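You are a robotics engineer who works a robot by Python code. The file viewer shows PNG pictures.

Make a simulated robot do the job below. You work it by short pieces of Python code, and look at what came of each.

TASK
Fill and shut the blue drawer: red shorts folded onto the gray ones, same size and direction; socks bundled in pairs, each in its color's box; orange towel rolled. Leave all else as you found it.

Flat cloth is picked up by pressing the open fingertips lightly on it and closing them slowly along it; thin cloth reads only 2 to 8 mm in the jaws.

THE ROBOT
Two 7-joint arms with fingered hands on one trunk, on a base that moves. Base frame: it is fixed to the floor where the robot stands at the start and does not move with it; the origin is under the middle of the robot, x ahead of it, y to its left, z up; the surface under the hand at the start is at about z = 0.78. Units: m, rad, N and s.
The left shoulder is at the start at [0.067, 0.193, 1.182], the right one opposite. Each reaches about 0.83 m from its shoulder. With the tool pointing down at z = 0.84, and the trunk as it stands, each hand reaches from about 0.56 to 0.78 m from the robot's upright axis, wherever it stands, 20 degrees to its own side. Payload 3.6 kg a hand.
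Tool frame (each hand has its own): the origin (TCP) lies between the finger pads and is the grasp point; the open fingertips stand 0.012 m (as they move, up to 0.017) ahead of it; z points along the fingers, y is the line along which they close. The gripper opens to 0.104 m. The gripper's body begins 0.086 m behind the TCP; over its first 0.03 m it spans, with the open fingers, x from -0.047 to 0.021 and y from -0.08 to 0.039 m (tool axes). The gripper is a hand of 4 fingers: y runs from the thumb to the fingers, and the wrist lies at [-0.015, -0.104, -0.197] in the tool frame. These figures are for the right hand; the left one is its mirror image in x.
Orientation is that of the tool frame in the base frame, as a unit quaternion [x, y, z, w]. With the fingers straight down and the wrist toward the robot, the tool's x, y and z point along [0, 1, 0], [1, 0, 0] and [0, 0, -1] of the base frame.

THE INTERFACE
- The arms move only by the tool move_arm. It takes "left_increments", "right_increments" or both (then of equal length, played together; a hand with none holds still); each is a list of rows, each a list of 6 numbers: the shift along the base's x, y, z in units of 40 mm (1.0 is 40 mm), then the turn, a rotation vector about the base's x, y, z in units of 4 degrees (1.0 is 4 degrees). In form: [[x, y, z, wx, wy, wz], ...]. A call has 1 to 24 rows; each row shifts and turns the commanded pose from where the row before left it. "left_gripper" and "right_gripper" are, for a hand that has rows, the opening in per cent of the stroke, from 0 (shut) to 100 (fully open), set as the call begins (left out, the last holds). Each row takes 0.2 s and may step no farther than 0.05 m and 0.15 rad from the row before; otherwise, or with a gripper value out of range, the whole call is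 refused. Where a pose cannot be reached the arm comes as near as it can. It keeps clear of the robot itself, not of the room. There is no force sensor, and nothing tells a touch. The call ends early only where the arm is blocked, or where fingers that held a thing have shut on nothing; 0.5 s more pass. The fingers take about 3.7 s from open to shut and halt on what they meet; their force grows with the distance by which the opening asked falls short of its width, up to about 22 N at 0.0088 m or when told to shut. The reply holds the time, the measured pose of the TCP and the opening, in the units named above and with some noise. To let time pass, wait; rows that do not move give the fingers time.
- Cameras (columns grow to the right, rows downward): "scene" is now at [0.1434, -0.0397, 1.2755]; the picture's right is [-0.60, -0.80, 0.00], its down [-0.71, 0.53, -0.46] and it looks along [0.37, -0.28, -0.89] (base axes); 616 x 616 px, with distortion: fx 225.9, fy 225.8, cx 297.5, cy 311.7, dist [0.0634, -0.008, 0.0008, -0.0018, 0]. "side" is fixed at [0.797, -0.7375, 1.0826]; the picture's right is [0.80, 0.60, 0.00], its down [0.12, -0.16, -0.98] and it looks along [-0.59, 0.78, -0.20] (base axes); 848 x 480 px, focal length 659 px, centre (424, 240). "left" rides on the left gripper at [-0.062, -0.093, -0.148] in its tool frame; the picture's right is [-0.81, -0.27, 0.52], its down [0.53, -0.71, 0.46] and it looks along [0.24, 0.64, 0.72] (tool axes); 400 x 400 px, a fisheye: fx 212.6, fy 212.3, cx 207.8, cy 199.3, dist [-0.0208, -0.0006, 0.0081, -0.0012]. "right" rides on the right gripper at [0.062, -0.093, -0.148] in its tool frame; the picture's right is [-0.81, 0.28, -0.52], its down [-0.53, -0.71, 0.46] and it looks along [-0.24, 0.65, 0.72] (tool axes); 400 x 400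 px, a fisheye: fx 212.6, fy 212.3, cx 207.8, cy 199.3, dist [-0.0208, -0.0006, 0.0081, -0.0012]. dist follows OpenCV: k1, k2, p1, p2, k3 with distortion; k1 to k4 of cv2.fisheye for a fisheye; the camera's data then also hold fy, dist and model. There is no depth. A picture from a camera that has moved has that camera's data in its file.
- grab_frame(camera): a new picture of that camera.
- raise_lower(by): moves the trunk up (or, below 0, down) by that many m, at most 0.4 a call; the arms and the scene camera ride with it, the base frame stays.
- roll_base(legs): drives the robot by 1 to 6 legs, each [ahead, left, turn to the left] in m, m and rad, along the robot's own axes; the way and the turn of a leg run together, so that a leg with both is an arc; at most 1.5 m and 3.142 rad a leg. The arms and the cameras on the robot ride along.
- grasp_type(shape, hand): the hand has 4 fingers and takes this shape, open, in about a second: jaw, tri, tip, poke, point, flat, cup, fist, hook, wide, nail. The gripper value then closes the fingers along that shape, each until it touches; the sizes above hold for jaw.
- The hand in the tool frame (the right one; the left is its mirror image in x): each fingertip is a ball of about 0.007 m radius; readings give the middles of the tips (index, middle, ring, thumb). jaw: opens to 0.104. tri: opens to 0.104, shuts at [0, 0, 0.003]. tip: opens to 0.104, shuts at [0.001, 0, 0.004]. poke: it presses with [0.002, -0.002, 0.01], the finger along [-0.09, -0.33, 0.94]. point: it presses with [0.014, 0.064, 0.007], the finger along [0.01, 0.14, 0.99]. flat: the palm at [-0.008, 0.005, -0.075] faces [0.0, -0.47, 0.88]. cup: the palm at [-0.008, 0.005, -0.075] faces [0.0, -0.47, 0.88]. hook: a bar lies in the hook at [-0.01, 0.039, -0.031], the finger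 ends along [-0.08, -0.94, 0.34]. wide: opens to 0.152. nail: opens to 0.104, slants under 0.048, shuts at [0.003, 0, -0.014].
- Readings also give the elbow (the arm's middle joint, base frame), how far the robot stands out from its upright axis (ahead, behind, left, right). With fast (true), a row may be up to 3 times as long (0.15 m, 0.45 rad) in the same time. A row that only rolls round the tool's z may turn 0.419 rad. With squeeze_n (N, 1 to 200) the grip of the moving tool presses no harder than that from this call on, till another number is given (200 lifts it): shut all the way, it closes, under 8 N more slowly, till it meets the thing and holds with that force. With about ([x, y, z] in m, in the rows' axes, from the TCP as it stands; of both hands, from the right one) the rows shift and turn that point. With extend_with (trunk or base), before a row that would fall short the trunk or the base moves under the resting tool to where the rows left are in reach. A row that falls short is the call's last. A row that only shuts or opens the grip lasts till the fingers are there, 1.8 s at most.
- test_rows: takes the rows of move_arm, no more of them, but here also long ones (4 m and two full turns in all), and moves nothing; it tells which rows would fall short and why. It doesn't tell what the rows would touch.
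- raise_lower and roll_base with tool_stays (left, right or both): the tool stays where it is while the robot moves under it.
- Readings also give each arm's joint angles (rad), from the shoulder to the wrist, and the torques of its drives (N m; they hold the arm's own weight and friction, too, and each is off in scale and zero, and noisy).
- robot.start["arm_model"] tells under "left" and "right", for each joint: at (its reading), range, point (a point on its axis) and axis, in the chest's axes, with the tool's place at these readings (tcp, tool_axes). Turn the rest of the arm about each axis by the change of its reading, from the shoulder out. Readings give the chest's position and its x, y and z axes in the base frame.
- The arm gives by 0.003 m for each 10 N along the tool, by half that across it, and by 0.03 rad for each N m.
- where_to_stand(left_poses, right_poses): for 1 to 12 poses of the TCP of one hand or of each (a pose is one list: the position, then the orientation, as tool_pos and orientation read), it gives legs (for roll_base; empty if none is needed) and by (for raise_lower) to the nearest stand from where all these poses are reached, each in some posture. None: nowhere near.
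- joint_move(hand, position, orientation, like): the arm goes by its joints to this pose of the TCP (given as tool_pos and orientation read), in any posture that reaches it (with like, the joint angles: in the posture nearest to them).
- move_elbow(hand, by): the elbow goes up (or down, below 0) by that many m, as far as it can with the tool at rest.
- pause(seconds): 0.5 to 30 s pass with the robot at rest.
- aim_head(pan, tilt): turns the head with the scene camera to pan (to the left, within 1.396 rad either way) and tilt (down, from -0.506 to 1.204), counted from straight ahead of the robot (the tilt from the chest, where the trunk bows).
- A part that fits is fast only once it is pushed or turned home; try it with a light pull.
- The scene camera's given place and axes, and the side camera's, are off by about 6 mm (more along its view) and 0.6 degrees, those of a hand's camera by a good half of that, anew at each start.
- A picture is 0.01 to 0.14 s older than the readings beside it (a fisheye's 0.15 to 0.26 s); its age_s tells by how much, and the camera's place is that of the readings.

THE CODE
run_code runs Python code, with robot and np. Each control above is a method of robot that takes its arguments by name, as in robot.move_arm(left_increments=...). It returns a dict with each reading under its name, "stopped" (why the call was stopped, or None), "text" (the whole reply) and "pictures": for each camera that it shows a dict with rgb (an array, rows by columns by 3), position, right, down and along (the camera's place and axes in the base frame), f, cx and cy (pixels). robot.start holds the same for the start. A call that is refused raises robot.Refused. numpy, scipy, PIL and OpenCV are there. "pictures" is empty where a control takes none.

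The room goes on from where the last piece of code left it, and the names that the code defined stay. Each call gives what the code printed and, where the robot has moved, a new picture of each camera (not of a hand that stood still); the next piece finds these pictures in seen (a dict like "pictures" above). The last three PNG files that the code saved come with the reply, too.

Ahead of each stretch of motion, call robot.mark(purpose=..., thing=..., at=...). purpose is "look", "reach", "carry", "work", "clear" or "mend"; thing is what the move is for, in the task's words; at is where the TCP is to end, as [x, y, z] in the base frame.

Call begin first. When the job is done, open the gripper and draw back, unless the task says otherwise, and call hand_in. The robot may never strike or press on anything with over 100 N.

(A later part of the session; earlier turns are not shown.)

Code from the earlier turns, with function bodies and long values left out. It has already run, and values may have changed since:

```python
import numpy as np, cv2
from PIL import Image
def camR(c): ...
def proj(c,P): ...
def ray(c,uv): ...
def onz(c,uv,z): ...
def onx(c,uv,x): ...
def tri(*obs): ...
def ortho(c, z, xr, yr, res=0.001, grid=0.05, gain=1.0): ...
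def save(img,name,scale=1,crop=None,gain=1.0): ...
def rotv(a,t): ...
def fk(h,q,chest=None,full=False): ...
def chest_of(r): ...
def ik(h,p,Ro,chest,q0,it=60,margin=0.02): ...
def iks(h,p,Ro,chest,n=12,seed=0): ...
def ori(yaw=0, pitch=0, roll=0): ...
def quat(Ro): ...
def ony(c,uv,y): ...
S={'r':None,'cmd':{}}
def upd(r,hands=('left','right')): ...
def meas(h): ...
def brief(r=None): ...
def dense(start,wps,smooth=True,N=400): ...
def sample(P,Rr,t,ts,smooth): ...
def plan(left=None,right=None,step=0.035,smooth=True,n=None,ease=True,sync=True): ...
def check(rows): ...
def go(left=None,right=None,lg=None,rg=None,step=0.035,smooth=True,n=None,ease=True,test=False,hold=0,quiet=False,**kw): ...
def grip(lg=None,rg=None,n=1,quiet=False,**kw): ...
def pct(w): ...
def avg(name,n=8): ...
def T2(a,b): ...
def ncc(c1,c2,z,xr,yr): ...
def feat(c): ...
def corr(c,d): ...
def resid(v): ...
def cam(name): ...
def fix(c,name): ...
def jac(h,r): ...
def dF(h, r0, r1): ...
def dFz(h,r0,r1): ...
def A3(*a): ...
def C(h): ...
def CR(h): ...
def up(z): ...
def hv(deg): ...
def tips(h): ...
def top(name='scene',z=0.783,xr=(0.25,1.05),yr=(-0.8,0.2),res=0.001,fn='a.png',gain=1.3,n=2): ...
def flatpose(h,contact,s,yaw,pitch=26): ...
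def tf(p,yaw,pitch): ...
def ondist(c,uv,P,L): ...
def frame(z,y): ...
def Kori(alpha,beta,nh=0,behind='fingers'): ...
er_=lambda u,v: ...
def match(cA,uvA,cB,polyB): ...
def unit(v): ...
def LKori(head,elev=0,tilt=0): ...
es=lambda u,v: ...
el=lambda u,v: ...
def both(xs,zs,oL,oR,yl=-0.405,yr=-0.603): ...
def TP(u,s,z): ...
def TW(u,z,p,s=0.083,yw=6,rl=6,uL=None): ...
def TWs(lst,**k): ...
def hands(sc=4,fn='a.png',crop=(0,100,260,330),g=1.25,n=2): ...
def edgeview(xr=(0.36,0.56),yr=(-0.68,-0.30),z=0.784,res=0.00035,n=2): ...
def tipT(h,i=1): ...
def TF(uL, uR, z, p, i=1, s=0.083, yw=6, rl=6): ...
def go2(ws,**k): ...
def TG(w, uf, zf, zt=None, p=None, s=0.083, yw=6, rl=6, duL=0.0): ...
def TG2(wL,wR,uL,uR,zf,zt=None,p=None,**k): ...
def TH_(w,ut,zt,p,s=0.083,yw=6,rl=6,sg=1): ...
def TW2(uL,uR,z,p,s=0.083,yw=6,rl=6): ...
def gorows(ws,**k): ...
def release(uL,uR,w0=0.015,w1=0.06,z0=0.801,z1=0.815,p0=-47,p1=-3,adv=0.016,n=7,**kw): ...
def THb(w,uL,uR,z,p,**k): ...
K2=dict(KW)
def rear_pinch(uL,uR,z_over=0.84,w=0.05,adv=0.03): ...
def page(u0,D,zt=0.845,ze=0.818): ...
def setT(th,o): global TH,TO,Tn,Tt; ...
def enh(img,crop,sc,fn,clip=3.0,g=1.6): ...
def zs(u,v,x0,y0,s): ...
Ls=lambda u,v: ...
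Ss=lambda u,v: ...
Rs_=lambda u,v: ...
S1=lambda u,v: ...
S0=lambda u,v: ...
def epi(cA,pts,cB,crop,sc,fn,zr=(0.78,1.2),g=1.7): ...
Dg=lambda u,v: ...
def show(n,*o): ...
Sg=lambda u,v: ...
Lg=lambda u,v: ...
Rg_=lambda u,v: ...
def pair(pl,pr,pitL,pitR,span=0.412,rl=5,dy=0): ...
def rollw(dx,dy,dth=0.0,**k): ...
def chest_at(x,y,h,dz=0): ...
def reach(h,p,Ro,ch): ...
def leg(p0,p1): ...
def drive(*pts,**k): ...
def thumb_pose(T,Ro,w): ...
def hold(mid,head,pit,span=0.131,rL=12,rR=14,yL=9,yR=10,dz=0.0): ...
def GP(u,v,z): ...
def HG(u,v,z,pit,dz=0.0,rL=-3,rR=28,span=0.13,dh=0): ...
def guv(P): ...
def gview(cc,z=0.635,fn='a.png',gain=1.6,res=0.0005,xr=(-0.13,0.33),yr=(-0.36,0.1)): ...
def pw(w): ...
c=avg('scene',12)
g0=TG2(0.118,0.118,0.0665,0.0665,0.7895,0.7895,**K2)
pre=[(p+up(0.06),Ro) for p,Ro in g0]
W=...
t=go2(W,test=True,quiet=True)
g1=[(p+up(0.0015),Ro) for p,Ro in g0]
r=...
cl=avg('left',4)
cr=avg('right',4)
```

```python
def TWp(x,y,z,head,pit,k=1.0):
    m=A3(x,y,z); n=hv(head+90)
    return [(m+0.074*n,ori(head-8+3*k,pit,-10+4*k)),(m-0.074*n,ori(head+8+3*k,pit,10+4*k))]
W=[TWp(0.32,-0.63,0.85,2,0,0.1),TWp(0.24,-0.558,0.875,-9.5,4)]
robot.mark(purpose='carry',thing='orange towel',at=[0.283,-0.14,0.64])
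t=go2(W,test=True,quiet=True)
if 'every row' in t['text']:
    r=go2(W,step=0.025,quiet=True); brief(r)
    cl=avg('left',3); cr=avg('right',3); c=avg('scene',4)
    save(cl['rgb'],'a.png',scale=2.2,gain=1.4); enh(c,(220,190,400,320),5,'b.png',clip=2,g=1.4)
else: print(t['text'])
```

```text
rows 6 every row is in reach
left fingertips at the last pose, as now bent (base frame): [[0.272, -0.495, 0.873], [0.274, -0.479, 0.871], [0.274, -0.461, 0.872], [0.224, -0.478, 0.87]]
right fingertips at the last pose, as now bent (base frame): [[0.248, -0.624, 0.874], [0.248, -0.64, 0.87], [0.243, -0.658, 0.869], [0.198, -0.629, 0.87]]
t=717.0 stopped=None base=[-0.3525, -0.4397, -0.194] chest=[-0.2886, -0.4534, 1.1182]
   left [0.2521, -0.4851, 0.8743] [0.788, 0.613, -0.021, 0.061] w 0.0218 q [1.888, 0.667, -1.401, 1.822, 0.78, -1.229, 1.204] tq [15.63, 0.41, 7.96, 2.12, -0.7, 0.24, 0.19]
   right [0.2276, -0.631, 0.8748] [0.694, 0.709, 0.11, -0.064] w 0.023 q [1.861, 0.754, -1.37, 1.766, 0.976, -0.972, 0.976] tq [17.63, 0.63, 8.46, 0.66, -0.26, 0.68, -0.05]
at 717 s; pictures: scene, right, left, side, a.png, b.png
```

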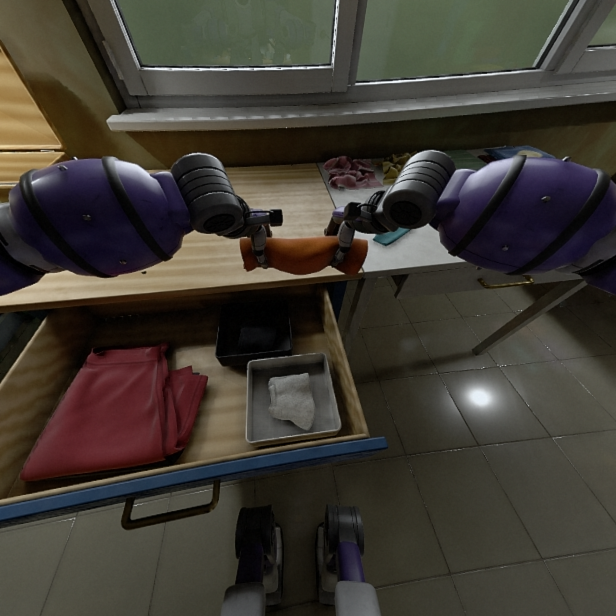

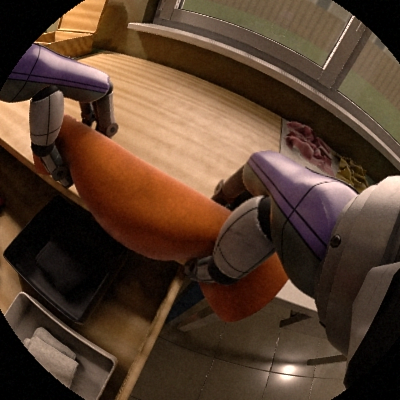

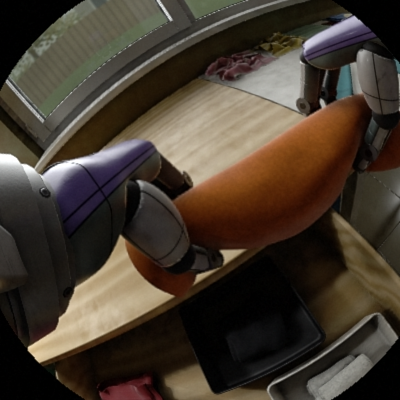

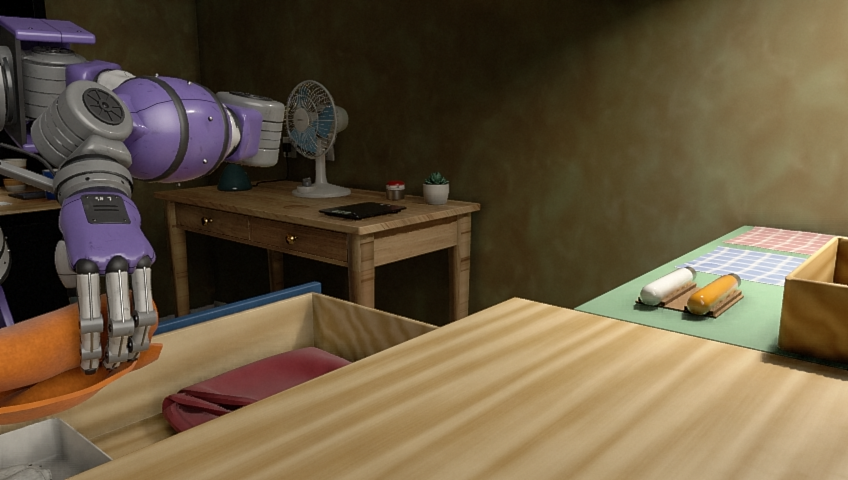

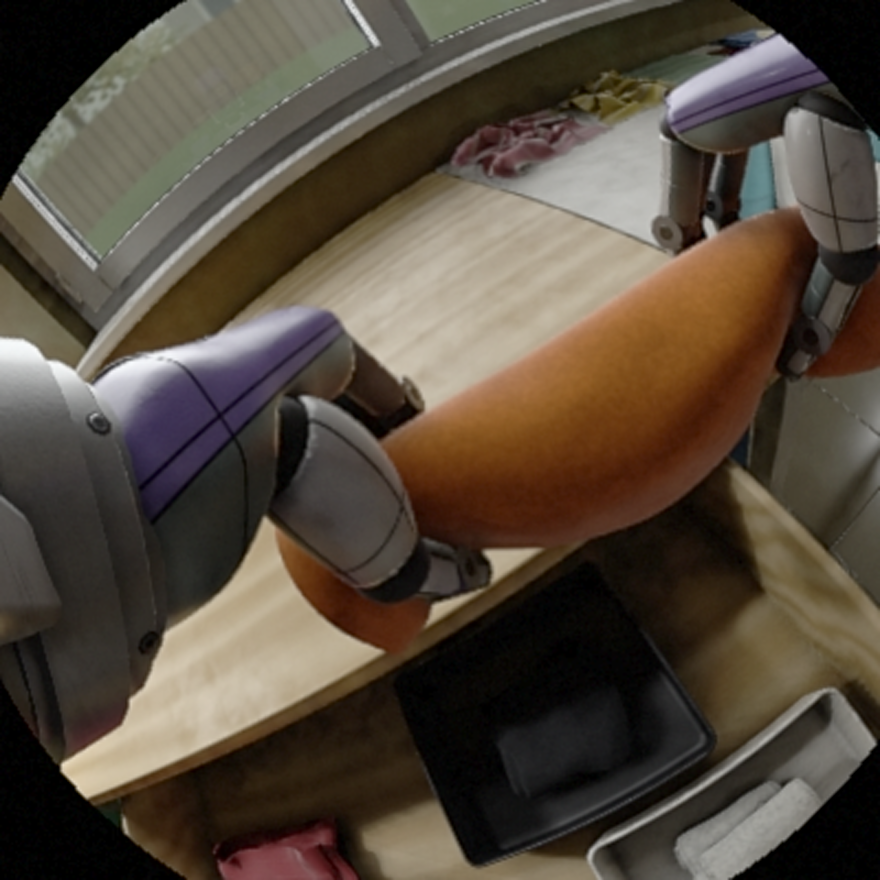

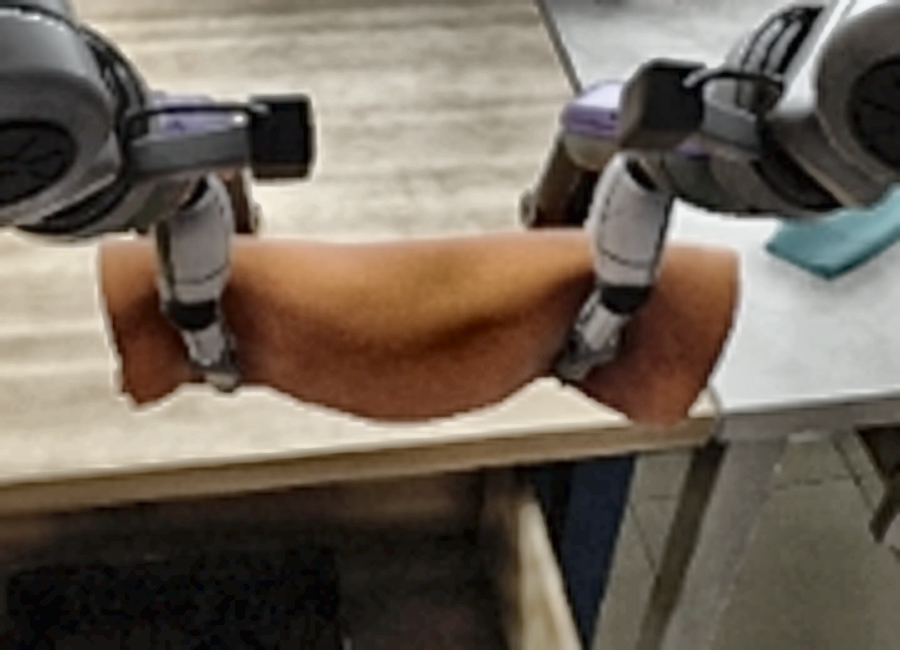

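```python
r=drive((-0.385,-0.082,-5))
cl=avg('left',8); cr=avg('right',8); c=avg('scene',8); s=avg('side',4)
gv=ortho(c,0.612,(0.1,0.42),(-0.42,0.12),0.0005,grid=0.05,gain=2.2); Image.fromarray(gv).save('a.png')
gv=ortho(cl,0.612,(0.1,0.42),(-0.42,0.12),0.0005,grid=0.05,gain=2.2); Image.fromarray(gv).save('b.png')
save(s['rgb'],'c.png',scale=3.5,crop=(190,150,470,360),gain=1.2)
```

```text
t=720.9 stopped=None base=[-0.3875, -0.0855, -0.088] chest=[-0.3215, -0.0911, 1.1182]
   left [0.2198, -0.0667, 0.8744] [0.755, 0.653, -0.018, 0.062] w 0.0214 q [1.888, 0.667, -1.401, 1.822, 0.78, -1.229, 1.203] tq [15.41, 0.6, 7.9, 2.04, -0.67, 0.31, 0.17]
   right [0.2106, -0.2144, 0.8751] [0.656, 0.744, 0.107, -0.069] w 0.0198 q [1.861, 0.752, -1.37, 1.765, 0.977, -0.972, 0.974] tq [17.36, 0.83, 8.3, 0.79, -0.36, 0.63, -0.01]
at 721 s; pictures: scene, right, left, side, a.png, b.png, c.png
```

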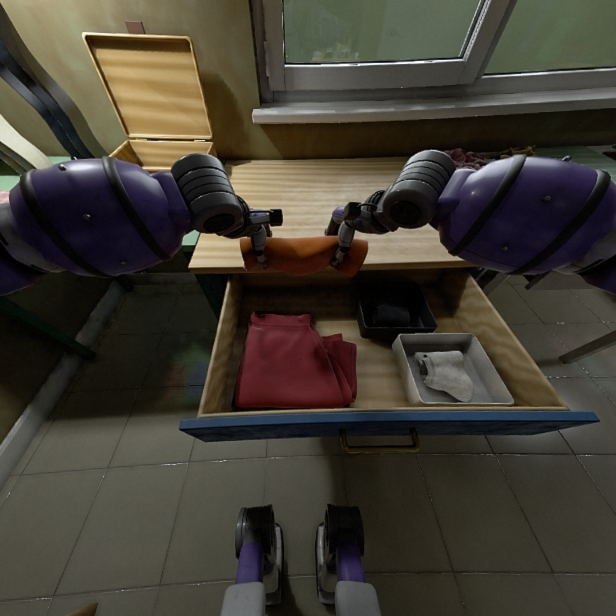

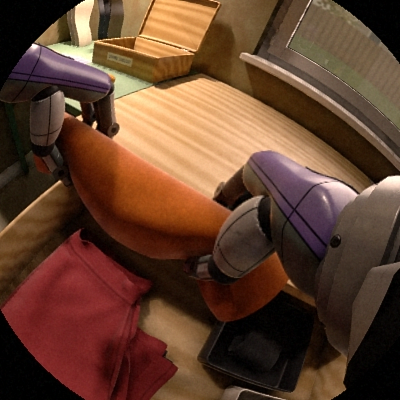

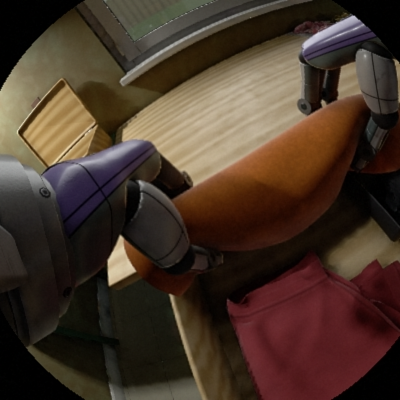

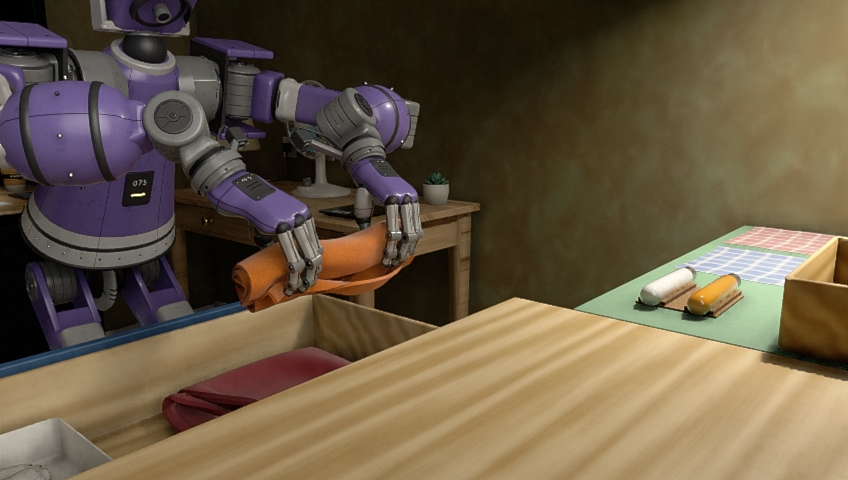

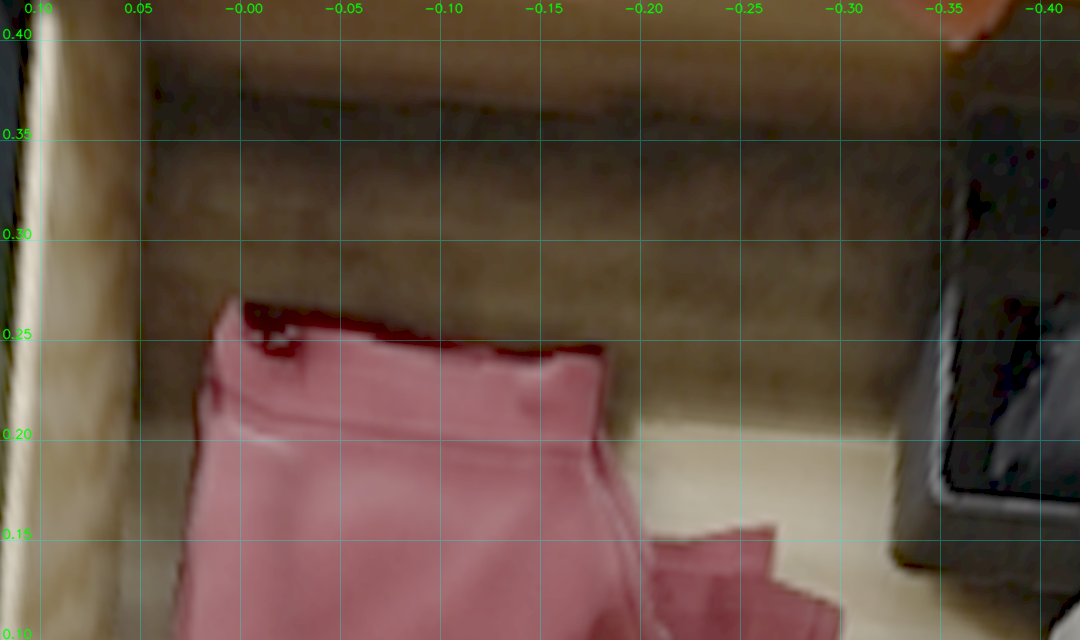

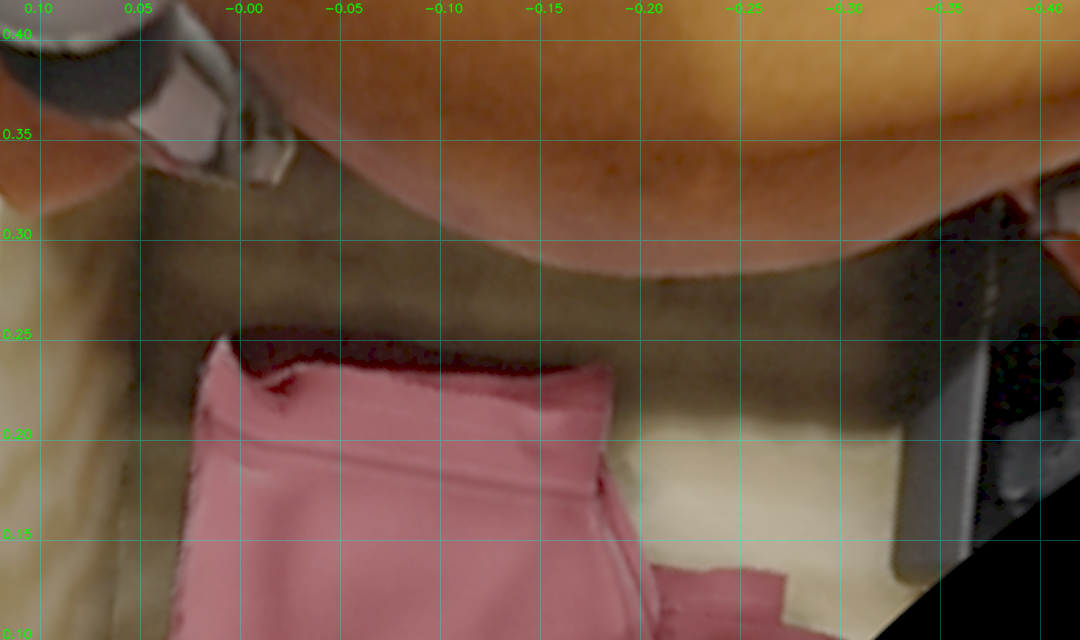

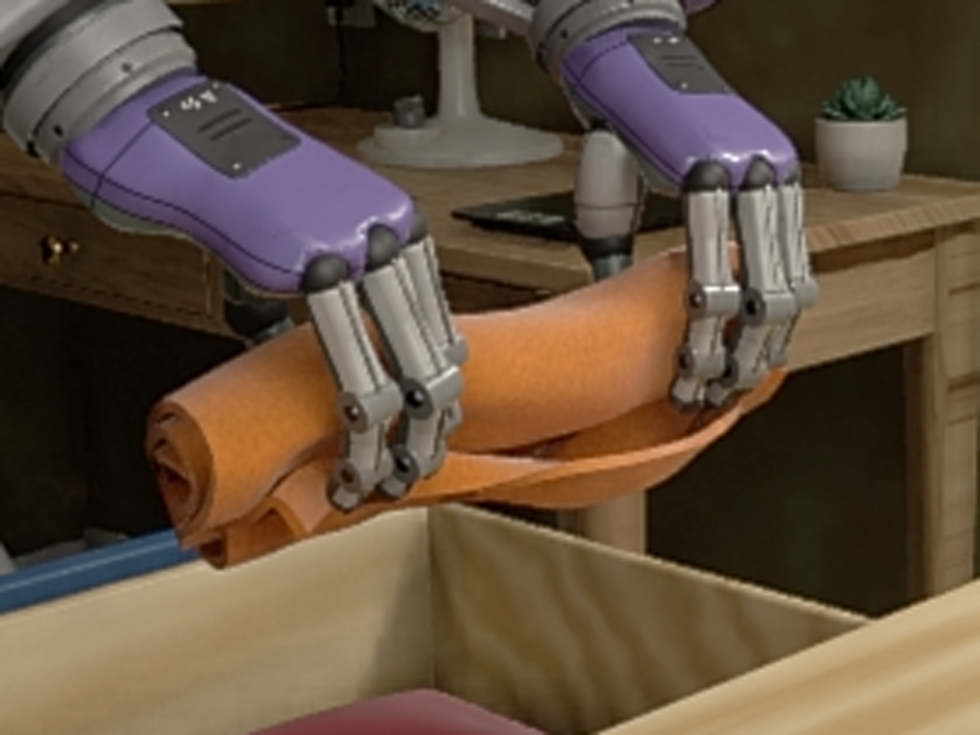

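```python
print([onz(s,uv,0.783).round(3) for uv in [(514,298),(438,327),(200,424),(65,478)]])
W=[TWp(0.22,-0.138,0.80,-3.4,12),TWp(0.232,-0.136,0.735,-3.4,20)]
t=go2(W+[TWp(0.268,-0.136,0.683,-3.4,26),TWp(0.29,-0.136,0.632,-3.4,10)],test=True,quiet=True)
if 'every row' in t['text']:
    r=go2(W,step=0.025,quiet=True); brief(r)
    cl=avg('left',6); cr=avg('right',6); c=avg('scene',4)
    enh(cl,(0,0,400,400),2.5,'a.png',clip=2,g=1.6); enh(cr,(0,0,400,400),2.5,'b.png',clip=2,g=1.5)
else: print(t['text'])
```

```text
[array([0.316, 0.141, 0.783]), array([ 0.3  , -0.041,  0.783]), array([ 0.28 , -0.402,  0.783]), array([ 0.272, -0.523,  0.783])]
rows 9 every row is in reach
left fingertips at the last pose, as now bent (base frame): [[0.309, -0.071, 0.631], [0.309, -0.054, 0.629], [0.307, -0.036, 0.631], [0.271, -0.06, 0.625]]
right fingertips at the last pose, as now bent (base frame): [[0.299, -0.202, 0.632], [0.301, -0.218, 0.628], [0.298, -0.236, 0.626], [0.261, -0.21, 0.625]]
t=722.5 stopped=None base=[-0.3876, -0.0854, -0.088] chest=[-0.3215, -0.0912, 1.1181]
   left [0.236, -0.0619, 0.7351] [0.74, 0.648, 0.074, 0.165] w 0.0205 q [1.529, 0.637, -1.487, 1.695, 0.035, -0.949, 1.539] tq [14.08, 2.21, 7.2, 3.68, -0.9, 0.01, 0.23]
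   right [0.227, -0.2099, 0.7352] [0.66, 0.722, 0.206, 0.021] w 0.0198 q [1.415, 0.674, -1.304, 1.628, 0.185, -0.641, 1.318] tq [15.25, 1.38, 7.59, 2.72, -0.52, 0.37, 0.07]
at 723 s; pictures: scene, right, left, side, a.png, b.png
```

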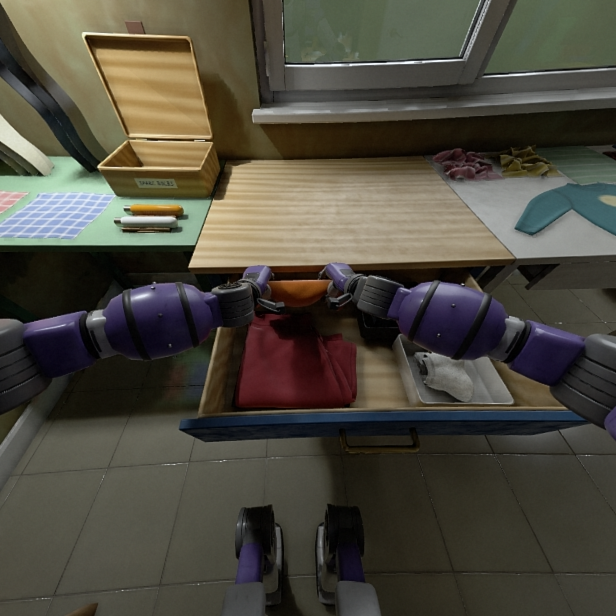

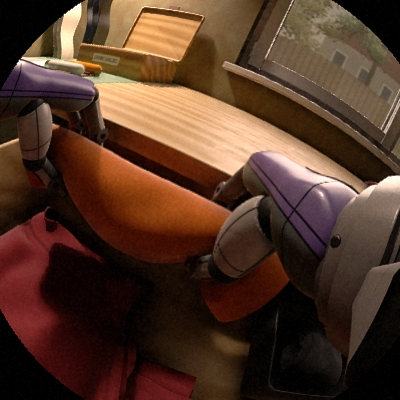

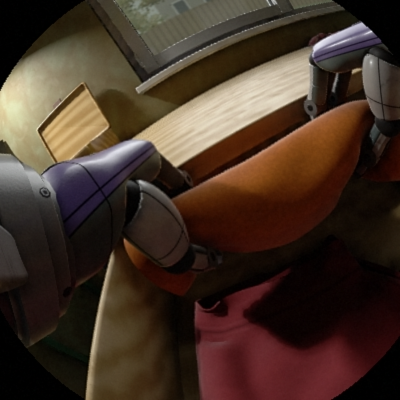

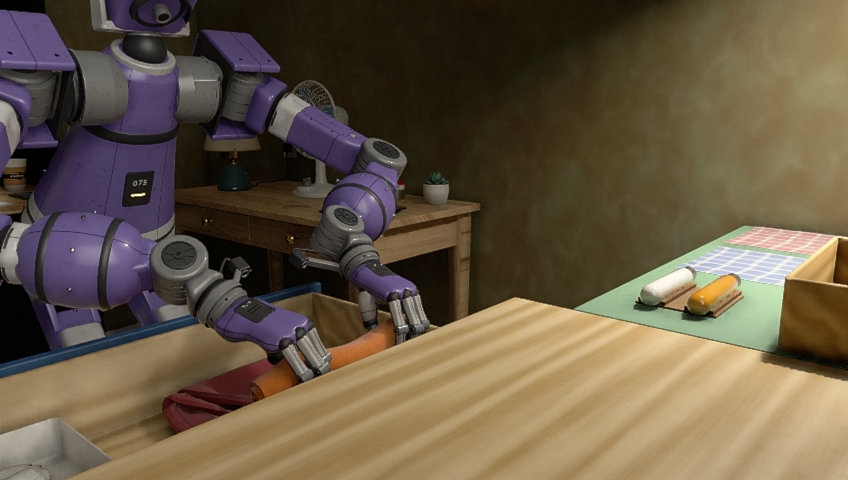

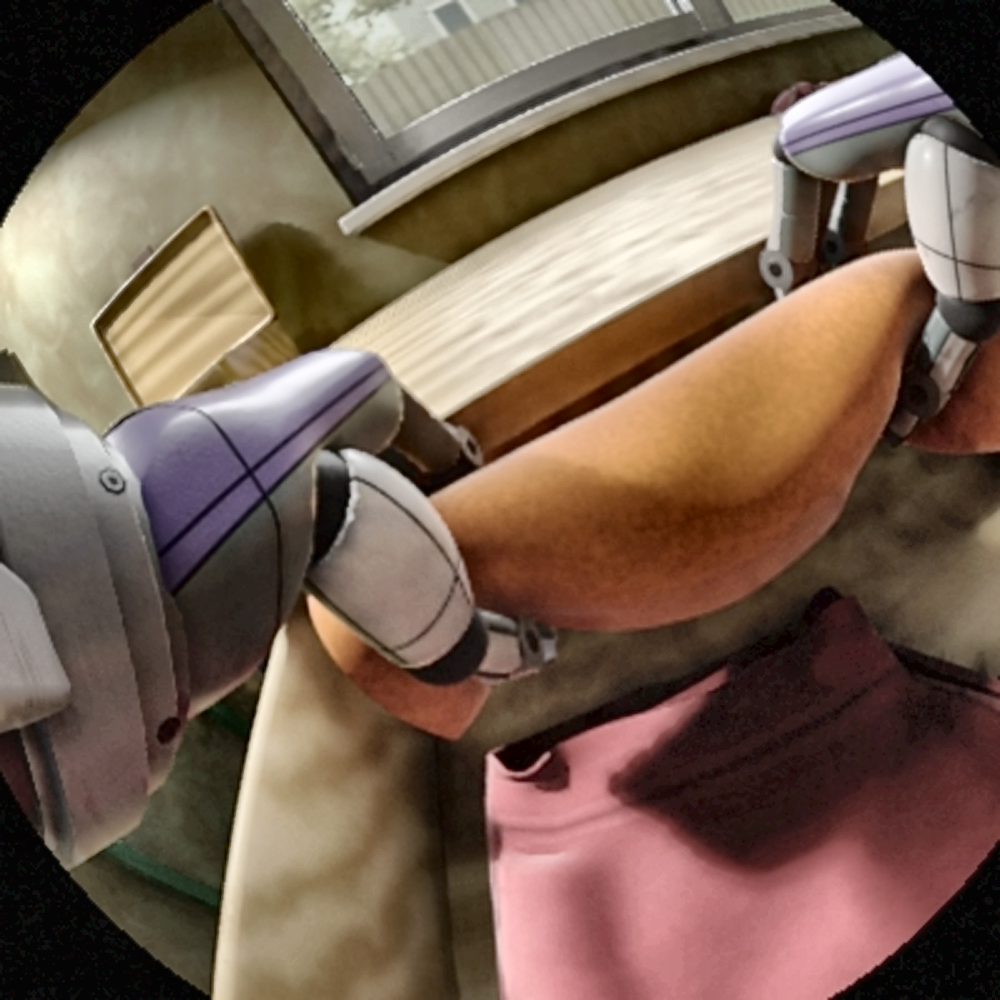

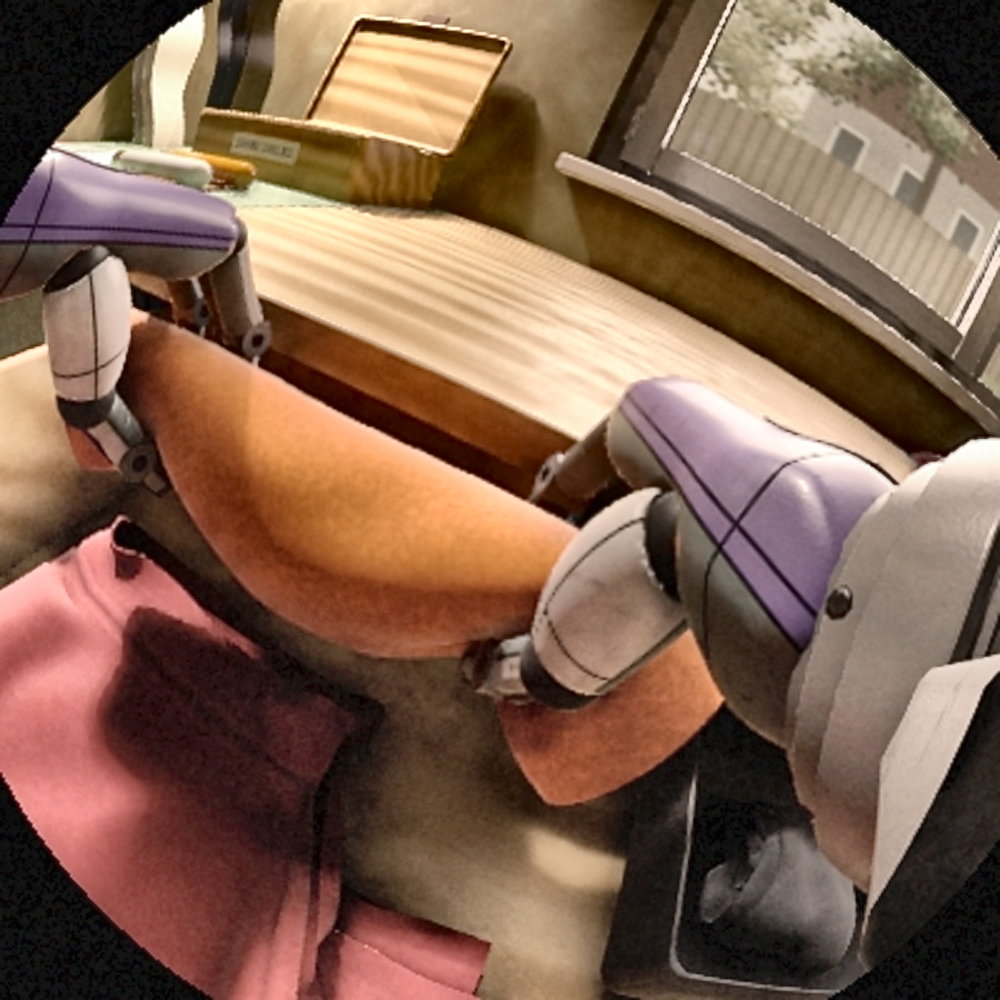

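```python
def onedge(cc,uv):
    p=np.array(cc['position']); d=onz(cc,uv,0.7)-p
    t=(0.3024+0.0585*p[1]-p[0])/(d[0]-0.0585*d[1]); return (p+t*d).round(4)
print('L top',[onedge(cl,np.array(q)/2.5) for q in [(450,415),(600,328),(760,243)]])
print('L bot',[onedge(cl,np.array(q)/2.5) for q in [(487,453),(620,376),(765,291)]])
print('R top',[onedge(cr,np.array(q)/2.5) for q in [(270,300),(420,362),(570,437)]])
print('R bot',[onedge(cr,np.array(q)/2.5) for q in [(275,353),(420,420),(530,478)]])
print('band L',tri((cl,np.array((492,755))/2.5),(cr,np.array((118,520))/2.5)))
print('band notch',tri((cl,np.array((528,775))/2.5),(cr,np.array((125,553))/2.5)))
print('band R',tri((cl,np.array((828,590))/2.5),(cr,np.array((382,708))/2.5)))
print('L PIP axle',tri((cl,np.array((470,447))/2.5),(cr,np.array((256,341))/2.5)))
print('R PIP axle',tri((cl,np.array((775,270))/2.5),(cr,np.array((547,477))/2.5)))
for h,P in (('left',tri((cl,np.array((470,447))/2.5),(cr,np.array((256,341))/2.5))[0]),('right',tri((cl,np.array((775,270))/2.5),(cr,np.array((547,477))/2.5))[0]),
            ('left',tri((cl,np.array((375,360))/2.5),(cr,np.array((232,215))/2.5))[0]),('right',tri((cl,np.array((785,120))/2.5),(cr,np.array((640,383))/2.5))[0])):
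    p,Ro=S['cmd'][h]; print(h,P.round(4),(Ro.T@(P-p)).round(4))
```

```text
L top [array([ 0.2981, -0.0729,  0.7765]), array([ 0.294 , -0.1438,  0.7757]), array([ 0.289 , -0.2294,  0.7759])]
L bot [array([ 0.2979, -0.0767,  0.7533]), array([ 0.2941, -0.1421,  0.7527]), array([ 0.2894, -0.2228,  0.7543])]
R top [array([ 0.2996, -0.0471,  0.7769]), array([ 0.2945, -0.1345,  0.7779]), array([ 0.2903, -0.2067,  0.776 ])]
R bot [array([ 0.2991, -0.0569,  0.7514]), array([ 0.294 , -0.1429,  0.7522]), array([ 0.2908, -0.1989,  0.7501])]
band L (array([ 0.2284, -0.0086,  0.6613]), [0.0012, 0.0012])
band notch (array([ 0.2249, -0.0143,  0.6413]), [0.0001, 0.0001])
band R (array([ 0.2303, -0.1796,  0.6315]), [0.0003, 0.0003])
L PIP axle (array([ 0.2527, -0.0765,  0.7773]), [0.0004, 0.0004])
R PIP axle (array([ 0.2475, -0.2032,  0.7774]), [0.0006, 0.0006])
left [ 0.2527 -0.0765  0.7773] [-0.0162  0.0311 -0.0321]
right [ 0.2475 -0.2032  0.7774] [ 0.0141  0.0331 -0.0307]
left [ 0.2298 -0.0707  0.8256] [-0.0189  0.0255 -0.0855]
right [ 0.223  -0.2132  0.8284] [ 0.02    0.0265 -0.0875]
at 723 s; pictures: none, as the robot has not moved
```

```python
def prof(x,z,pit,w):
    B=np.array([(w/2+0.0145,0.004),(0.040+(w-0.02)*0.40,-0.032),(0.039,-0.083),(0.035,-0.092),(0.008,-0.117),(-0.036,-0.152)])
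    T=np.array([(-w/2-0.0075,0.010),(-w/2-0.0145,0.003),(-w/2-0.026,-0.015),(-0.055-w*0.15,-0.05)])
    a=np.radians(pit); f=lambda Q: np.c_[x+Q[:,0]*np.cos(a)+Q[:,1]*np.sin(a), z+Q[:,0]*np.sin(a)-Q[:,1]*np.cos(a)]
    dn=lambda Q: np.concatenate([np.linspace(Q[i],Q[i+1],25) for i in range(len(Q)-1)])
    b=dn(f(B)); th=dn(f(T))
    dx=0.287-b[:,0]; dz=np.maximum(0.754-b[:,1],b[:,1]-0.78)
    d=np.where((dx>0)&(dz>0),np.hypot(dx,dz),np.maximum(dx,dz)).min()
    pen=np.minimum(0.228-th[:,0],0.642-th[:,1]).max()
    return round(d,4),round(pen,4),f(B)[0].round(3),th[:,1].min().round(3)
def chk(path):
    for a,b in zip(path[:-1],path[1:]):
        v=[prof(*(np.array(a)+(np.array(b)-np.array(a))*k)) for k in np.linspace(0,1,9)]
        print(b,'table',min(q[0] for q in v),'band',max(q[1] for q in v),'ftip',v[-1][2],'thumb low',v[-1][3])
chk([(0.232,0.735,20,0.02),(0.255,0.69,22,0.02),(0.275,0.655,20,0.02),(0.279,0.632,10,0.02),(0.279,0.639,13,0.075),(0.264,0.657,18,0.075),(0.247,0.676,20,0.075),(0.222,0.703,20,0.075),(0.17,0.78,15,0.075)])
```

```text
(0.255, 0.69, 22, 0.02) table 0.0139 band -0.0322 ftip [0.279 0.695] thumb low 0.674
(0.275, 0.655, 20, 0.02) table 0.0074 band -0.0121 ftip [0.299 0.66 ] thumb low 0.64
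(0.279, 0.632, 10, 0.02) table 0.008 band -0.0062 ftip [0.304 0.632] thumb low 0.619
(0.279, 0.639, 13, 0.075) table 0.0125 band 0.0083 ftip [0.331 0.647] thumb low 0.619
(0.264, 0.657, 18, 0.075) table 0.0102 band 0.0084 ftip [0.315 0.669] thumb low 0.634
(0.247, 0.676, 20, 0.075) table 0.0126 band 0.0067 ftip [0.297 0.69 ] thumb low 0.651
(0.222, 0.703, 20, 0.075) table 0.0129 band -0.0092 ftip [0.272 0.717] thumb low 0.678
(0.17, 0.78, 15, 0.075) table 0.0176 band -0.0362 ftip [0.221 0.79 ] thumb low 0.759
at 723 s; pictures: none, as the robot has not moved
```

```python
pin=[(0.252,0.688,24),(0.269,0.656,22),(0.279,0.632,10)]
chk([(0.232,0.735,20,0.02)]+[p+(0.02,) for p in pin])
W=[TWp(x,-0.136,z,-3.4,p) for x,z,p in pin]
robot.mark(purpose='carry',thing='orange towel',at=[0.279,-0.136,0.632])
t=go2(W,test=True,quiet=True)
if 'every row' in t['text']:
    r=go2(W,step=0.012,quiet=True); brief(r)
    cl=avg('left',6); cr=avg('right',6); c=avg('scene',4)
    enh(cl,(0,0,400,400),2.5,'a.png',clip=2,g=1.6); enh(cr,(0,0,400,400),2.5,'b.png',clip=2,g=1.5)
else: print(t['text'])
```

```text
(0.252, 0.688, 24, 0.02) table 0.0181 band -0.0297 ftip [0.276 0.694] thumb low 0.672
(0.269, 0.656, 22, 0.02) table 0.0144 band -0.0093 ftip [0.293 0.661] thumb low 0.64
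(0.279, 0.632, 10, 0.02) table 0.0122 band -0.0062 ftip [0.304 0.632] thumb low 0.619
rows 5 every row is in reach
left fingertips at the last pose, as now bent (base frame): [[0.298, -0.071, 0.631], [0.298, -0.054, 0.629], [0.296, -0.036, 0.631], [0.261, -0.061, 0.625]]
right fingertips at the last pose, as now bent (base frame): [[0.288, -0.202, 0.632], [0.29, -0.218, 0.628], [0.287, -0.236, 0.626], [0.251, -0.21, 0.625]]
t=725.7 stopped=None base=[-0.3876, -0.0854, -0.088] chest=[-0.3225, -0.0911, 1.1189]
   left [0.2826, -0.0623, 0.6345] [0.75, 0.654, 0.017, 0.097] w 0.0205 q [1.555, 0.391, -1.595, 1.086, 0.298, -0.597, 1.398] tq [14.31, 0.86, 3.91, 2.27, -0.25, -0.11, 0.08]
   right [0.2744, -0.2094, 0.6354] [0.66, 0.736, 0.146, -0.035] w 0.0198 q [1.616, 0.38, -1.716, 0.958, 0.595, -0.262, 1.213] tq [15.55, 1.04, 3.39, -0.55, -0.16, -0.36, -0.22]
at 726 s; pictures: scene, right, left, side, a.png, b.png
```

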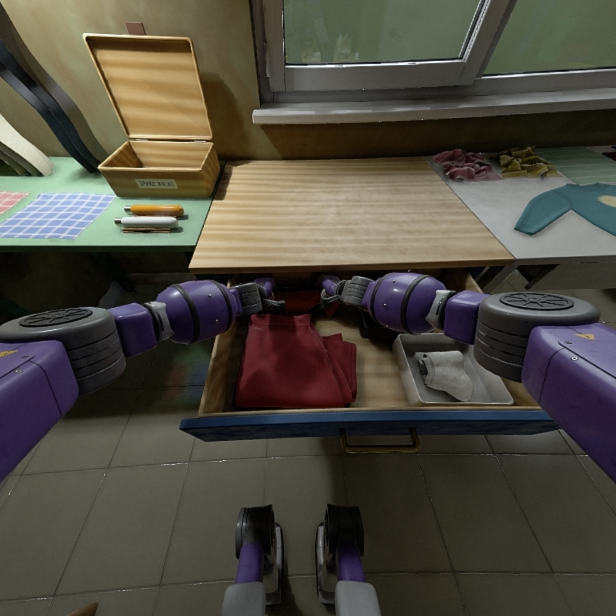

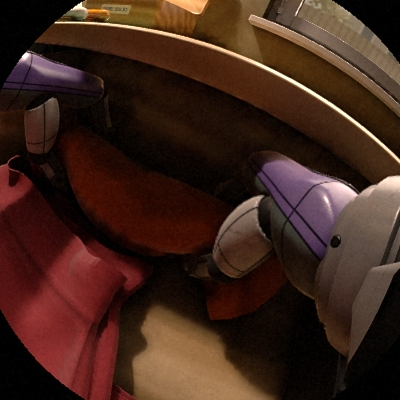

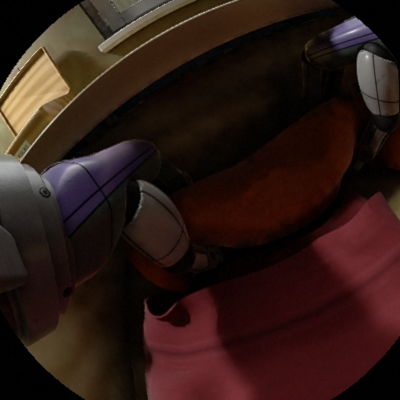

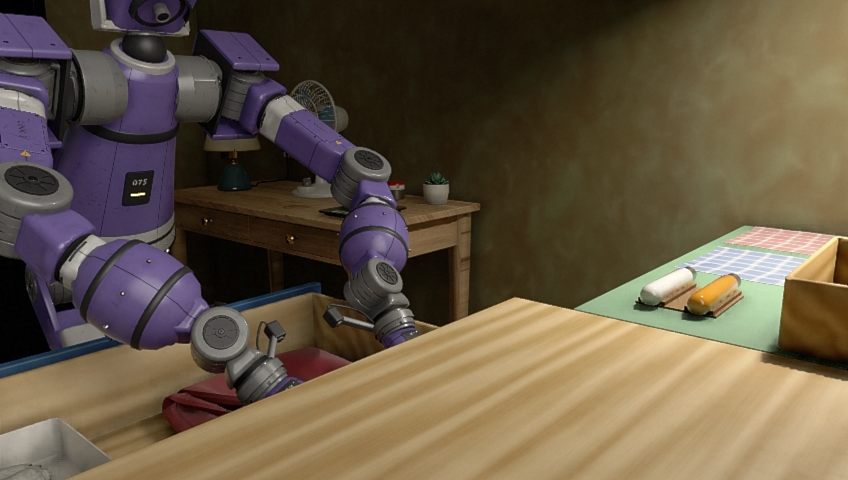

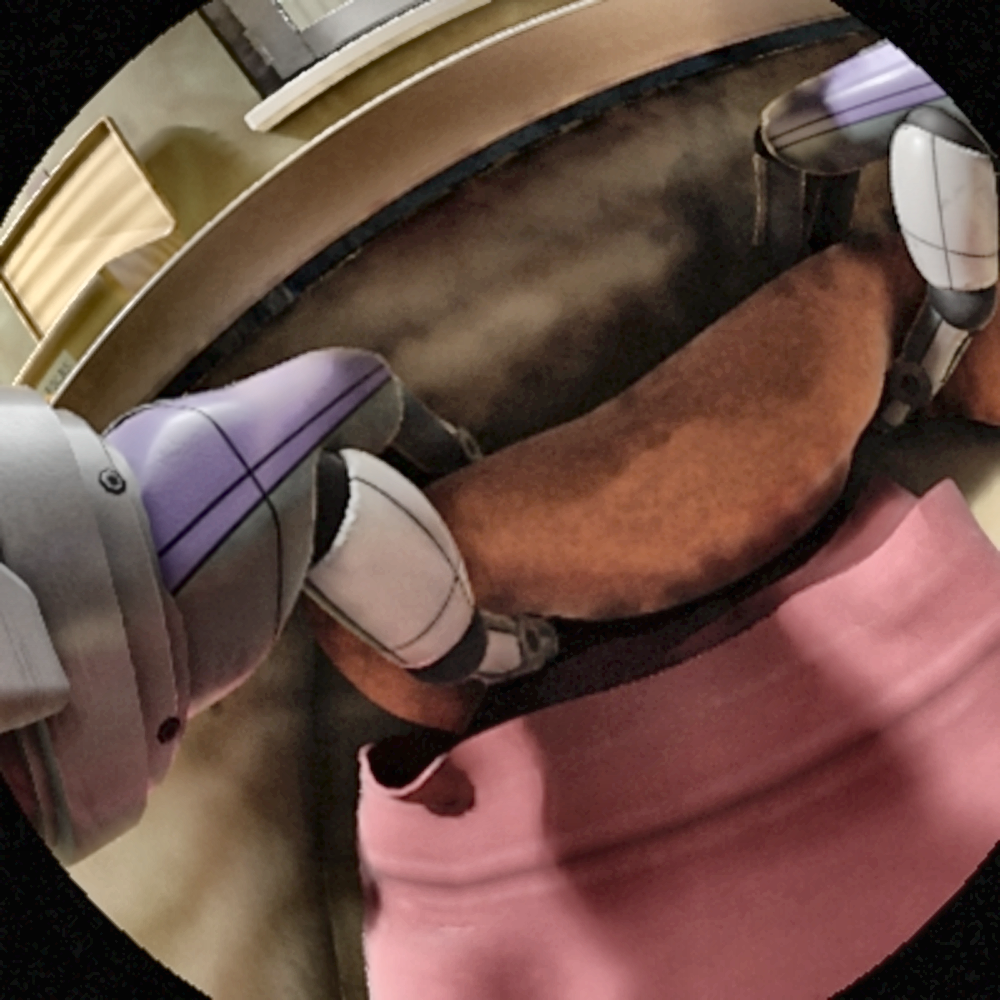

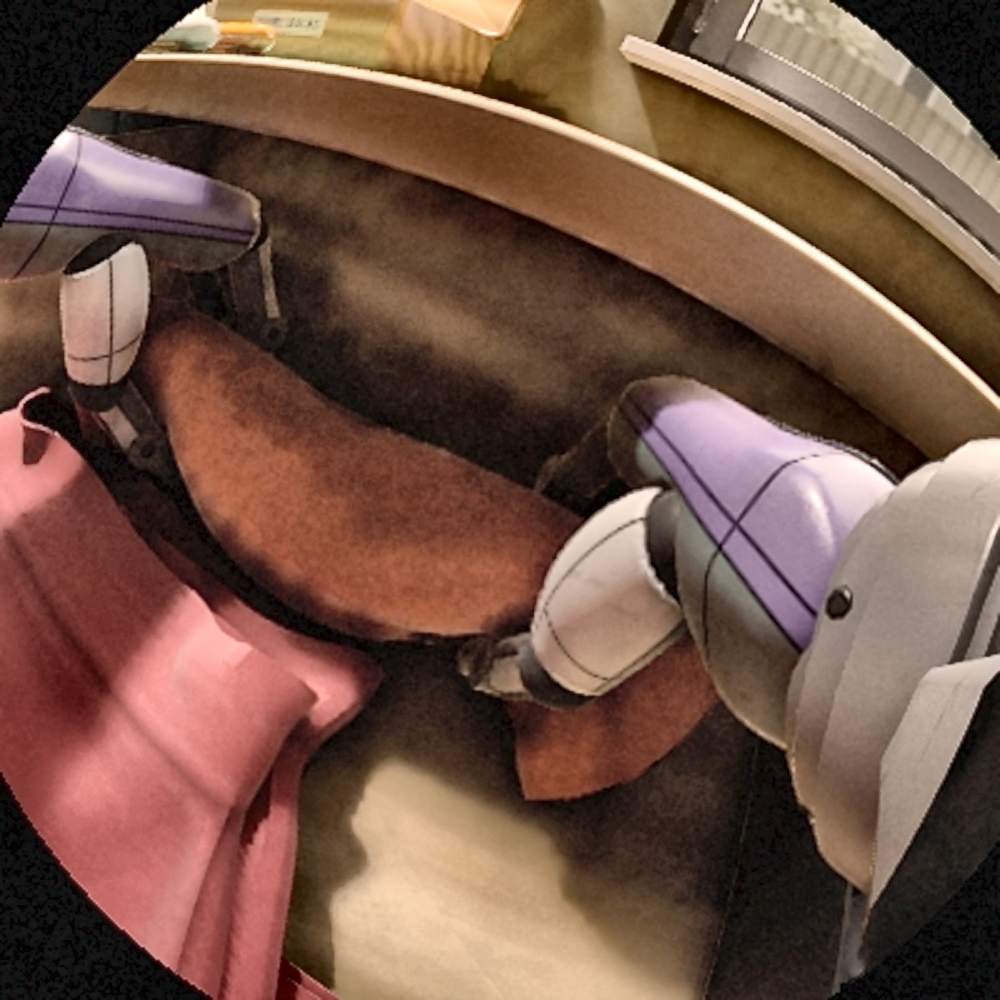

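```python
pout=[(0.277,0.641,13),(0.274,0.646,15),(0.261,0.661,19),(0.245,0.679,21),(0.22,0.706,20),(0.16,0.79,15)]
chk([(0.279,0.635,10,0.02),pout[0]+(0.03,)]+[p+(0.075,) for p in pout[1:]])
Wo=[TWp(x,-0.136,z,-3.4,p) for x,z,p in pout]
robot.mark(purpose='clear',thing='orange towel',at=[0.16,-0.136,0.79])
t=go2(Wo,test=True,quiet=True)
if 'every row' in t['text']:
    rows=[Wo[0]]+[TWp(*np.insert(np.array(pout[0][:2])+(np.array(pout[1][:2])-np.array(pout[0][:2]))*k,1,-0.136),-3.4,13+2*k) for k in (0.2,0.4,0.6,0.8,1.0)]
    r=gorows(rows,left_gripper=pw(0.074),right_gripper=pw(0.074)); brief(r)
    r=go2(Wo[2:5],step=0.012,quiet=True); brief(r)
    cl=avg('left',6); cr=avg('right',6); c=avg('scene',4)
    enh(cl,(0,0,400,400),2.5,'a.png',clip=2,g=1.6); enh(cr,(0,0,400,400),2.5,'b.png',clip=2,g=1.5)
else: print(t['text'])
```

```text
(0.277, 0.641, 13, 0.03) table 0.0117 band -0.0055 ftip [0.307 0.644] thumb low 0.626
(0.274, 0.646, 15, 0.075) table 0.0103 band 0.0081 ftip [0.325 0.656] thumb low 0.625
(0.261, 0.661, 19, 0.075) table 0.0098 band 0.0081 ftip [0.311 0.674] thumb low 0.637
(0.245, 0.679, 21, 0.075) table 0.013 band 0.0051 ftip [0.295 0.694] thumb low 0.654
(0.22, 0.706, 20, 0.075) table 0.0124 band -0.0115 ftip [0.27 0.72] thumb low 0.681
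(0.16, 0.79, 15, 0.075) table 0.0194 band -0.0392 ftip [0.211 0.8  ] thumb low 0.769
rows 7 every row is in reach
left fingertips at the last pose, as now bent (base frame): [[0.179, -0.07, 0.791], [0.179, -0.054, 0.788], [0.177, -0.036, 0.789], [0.143, -0.061, 0.781]]
right fingertips at the last pose, as now bent (base frame): [[0.169, -0.202, 0.791], [0.171, -0.218, 0.787], [0.167, -0.236, 0.785], [0.134, -0.209, 0.782]]
t=727.1 stopped=None base=[-0.3876, -0.0854, -0.088] chest=[-0.3216, -0.0912, 1.1186]
   left [0.2783, -0.0618, 0.6457] [0.746, 0.652, 0.046, 0.131] w 0.0733 q [1.52, 0.443, -1.569, 1.201, 0.091, -0.651, 1.548] tq [15.32, 0.9, 5.95, 3.1, -0.5, 0.07, 0.13]
   right [0.2691, -0.2099, 0.6457] [0.66, 0.731, 0.175, -0.008] w 0.0736 q [1.492, 0.447, -1.494, 1.093, 0.3, -0.339, 1.299] tq [17.28, 1.19, 5.79, 2.09, -0.22, 0.49, 0.06]
t=729.0 stopped=None base=[-0.3876, -0.0854, -0.088] chest=[-0.3214, -0.0912, 1.1182]
   left [0.2238, -0.0619, 0.706] [0.738, 0.65, 0.074, 0.164] w 0.0739 q [1.473, 0.623, -1.508, 1.667, -0.051, -0.935, 1.602] tq [14.01, 1.36, 6.62, 3.39, -0.68, 0.13, 0.16]
   right [0.2156, -0.2098, 0.7055] [0.661, 0.721, 0.208, 0.022] w 0.0736 q [1.365, 0.667, -1.33, 1.597, 0.061, -0.6, 1.419] tq [15.56, 1.76, 6.69, 3.4, -0.29, 0.43, -0.01]
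at 729 s; pictures: scene, right, left, side, a.png, b.png
```

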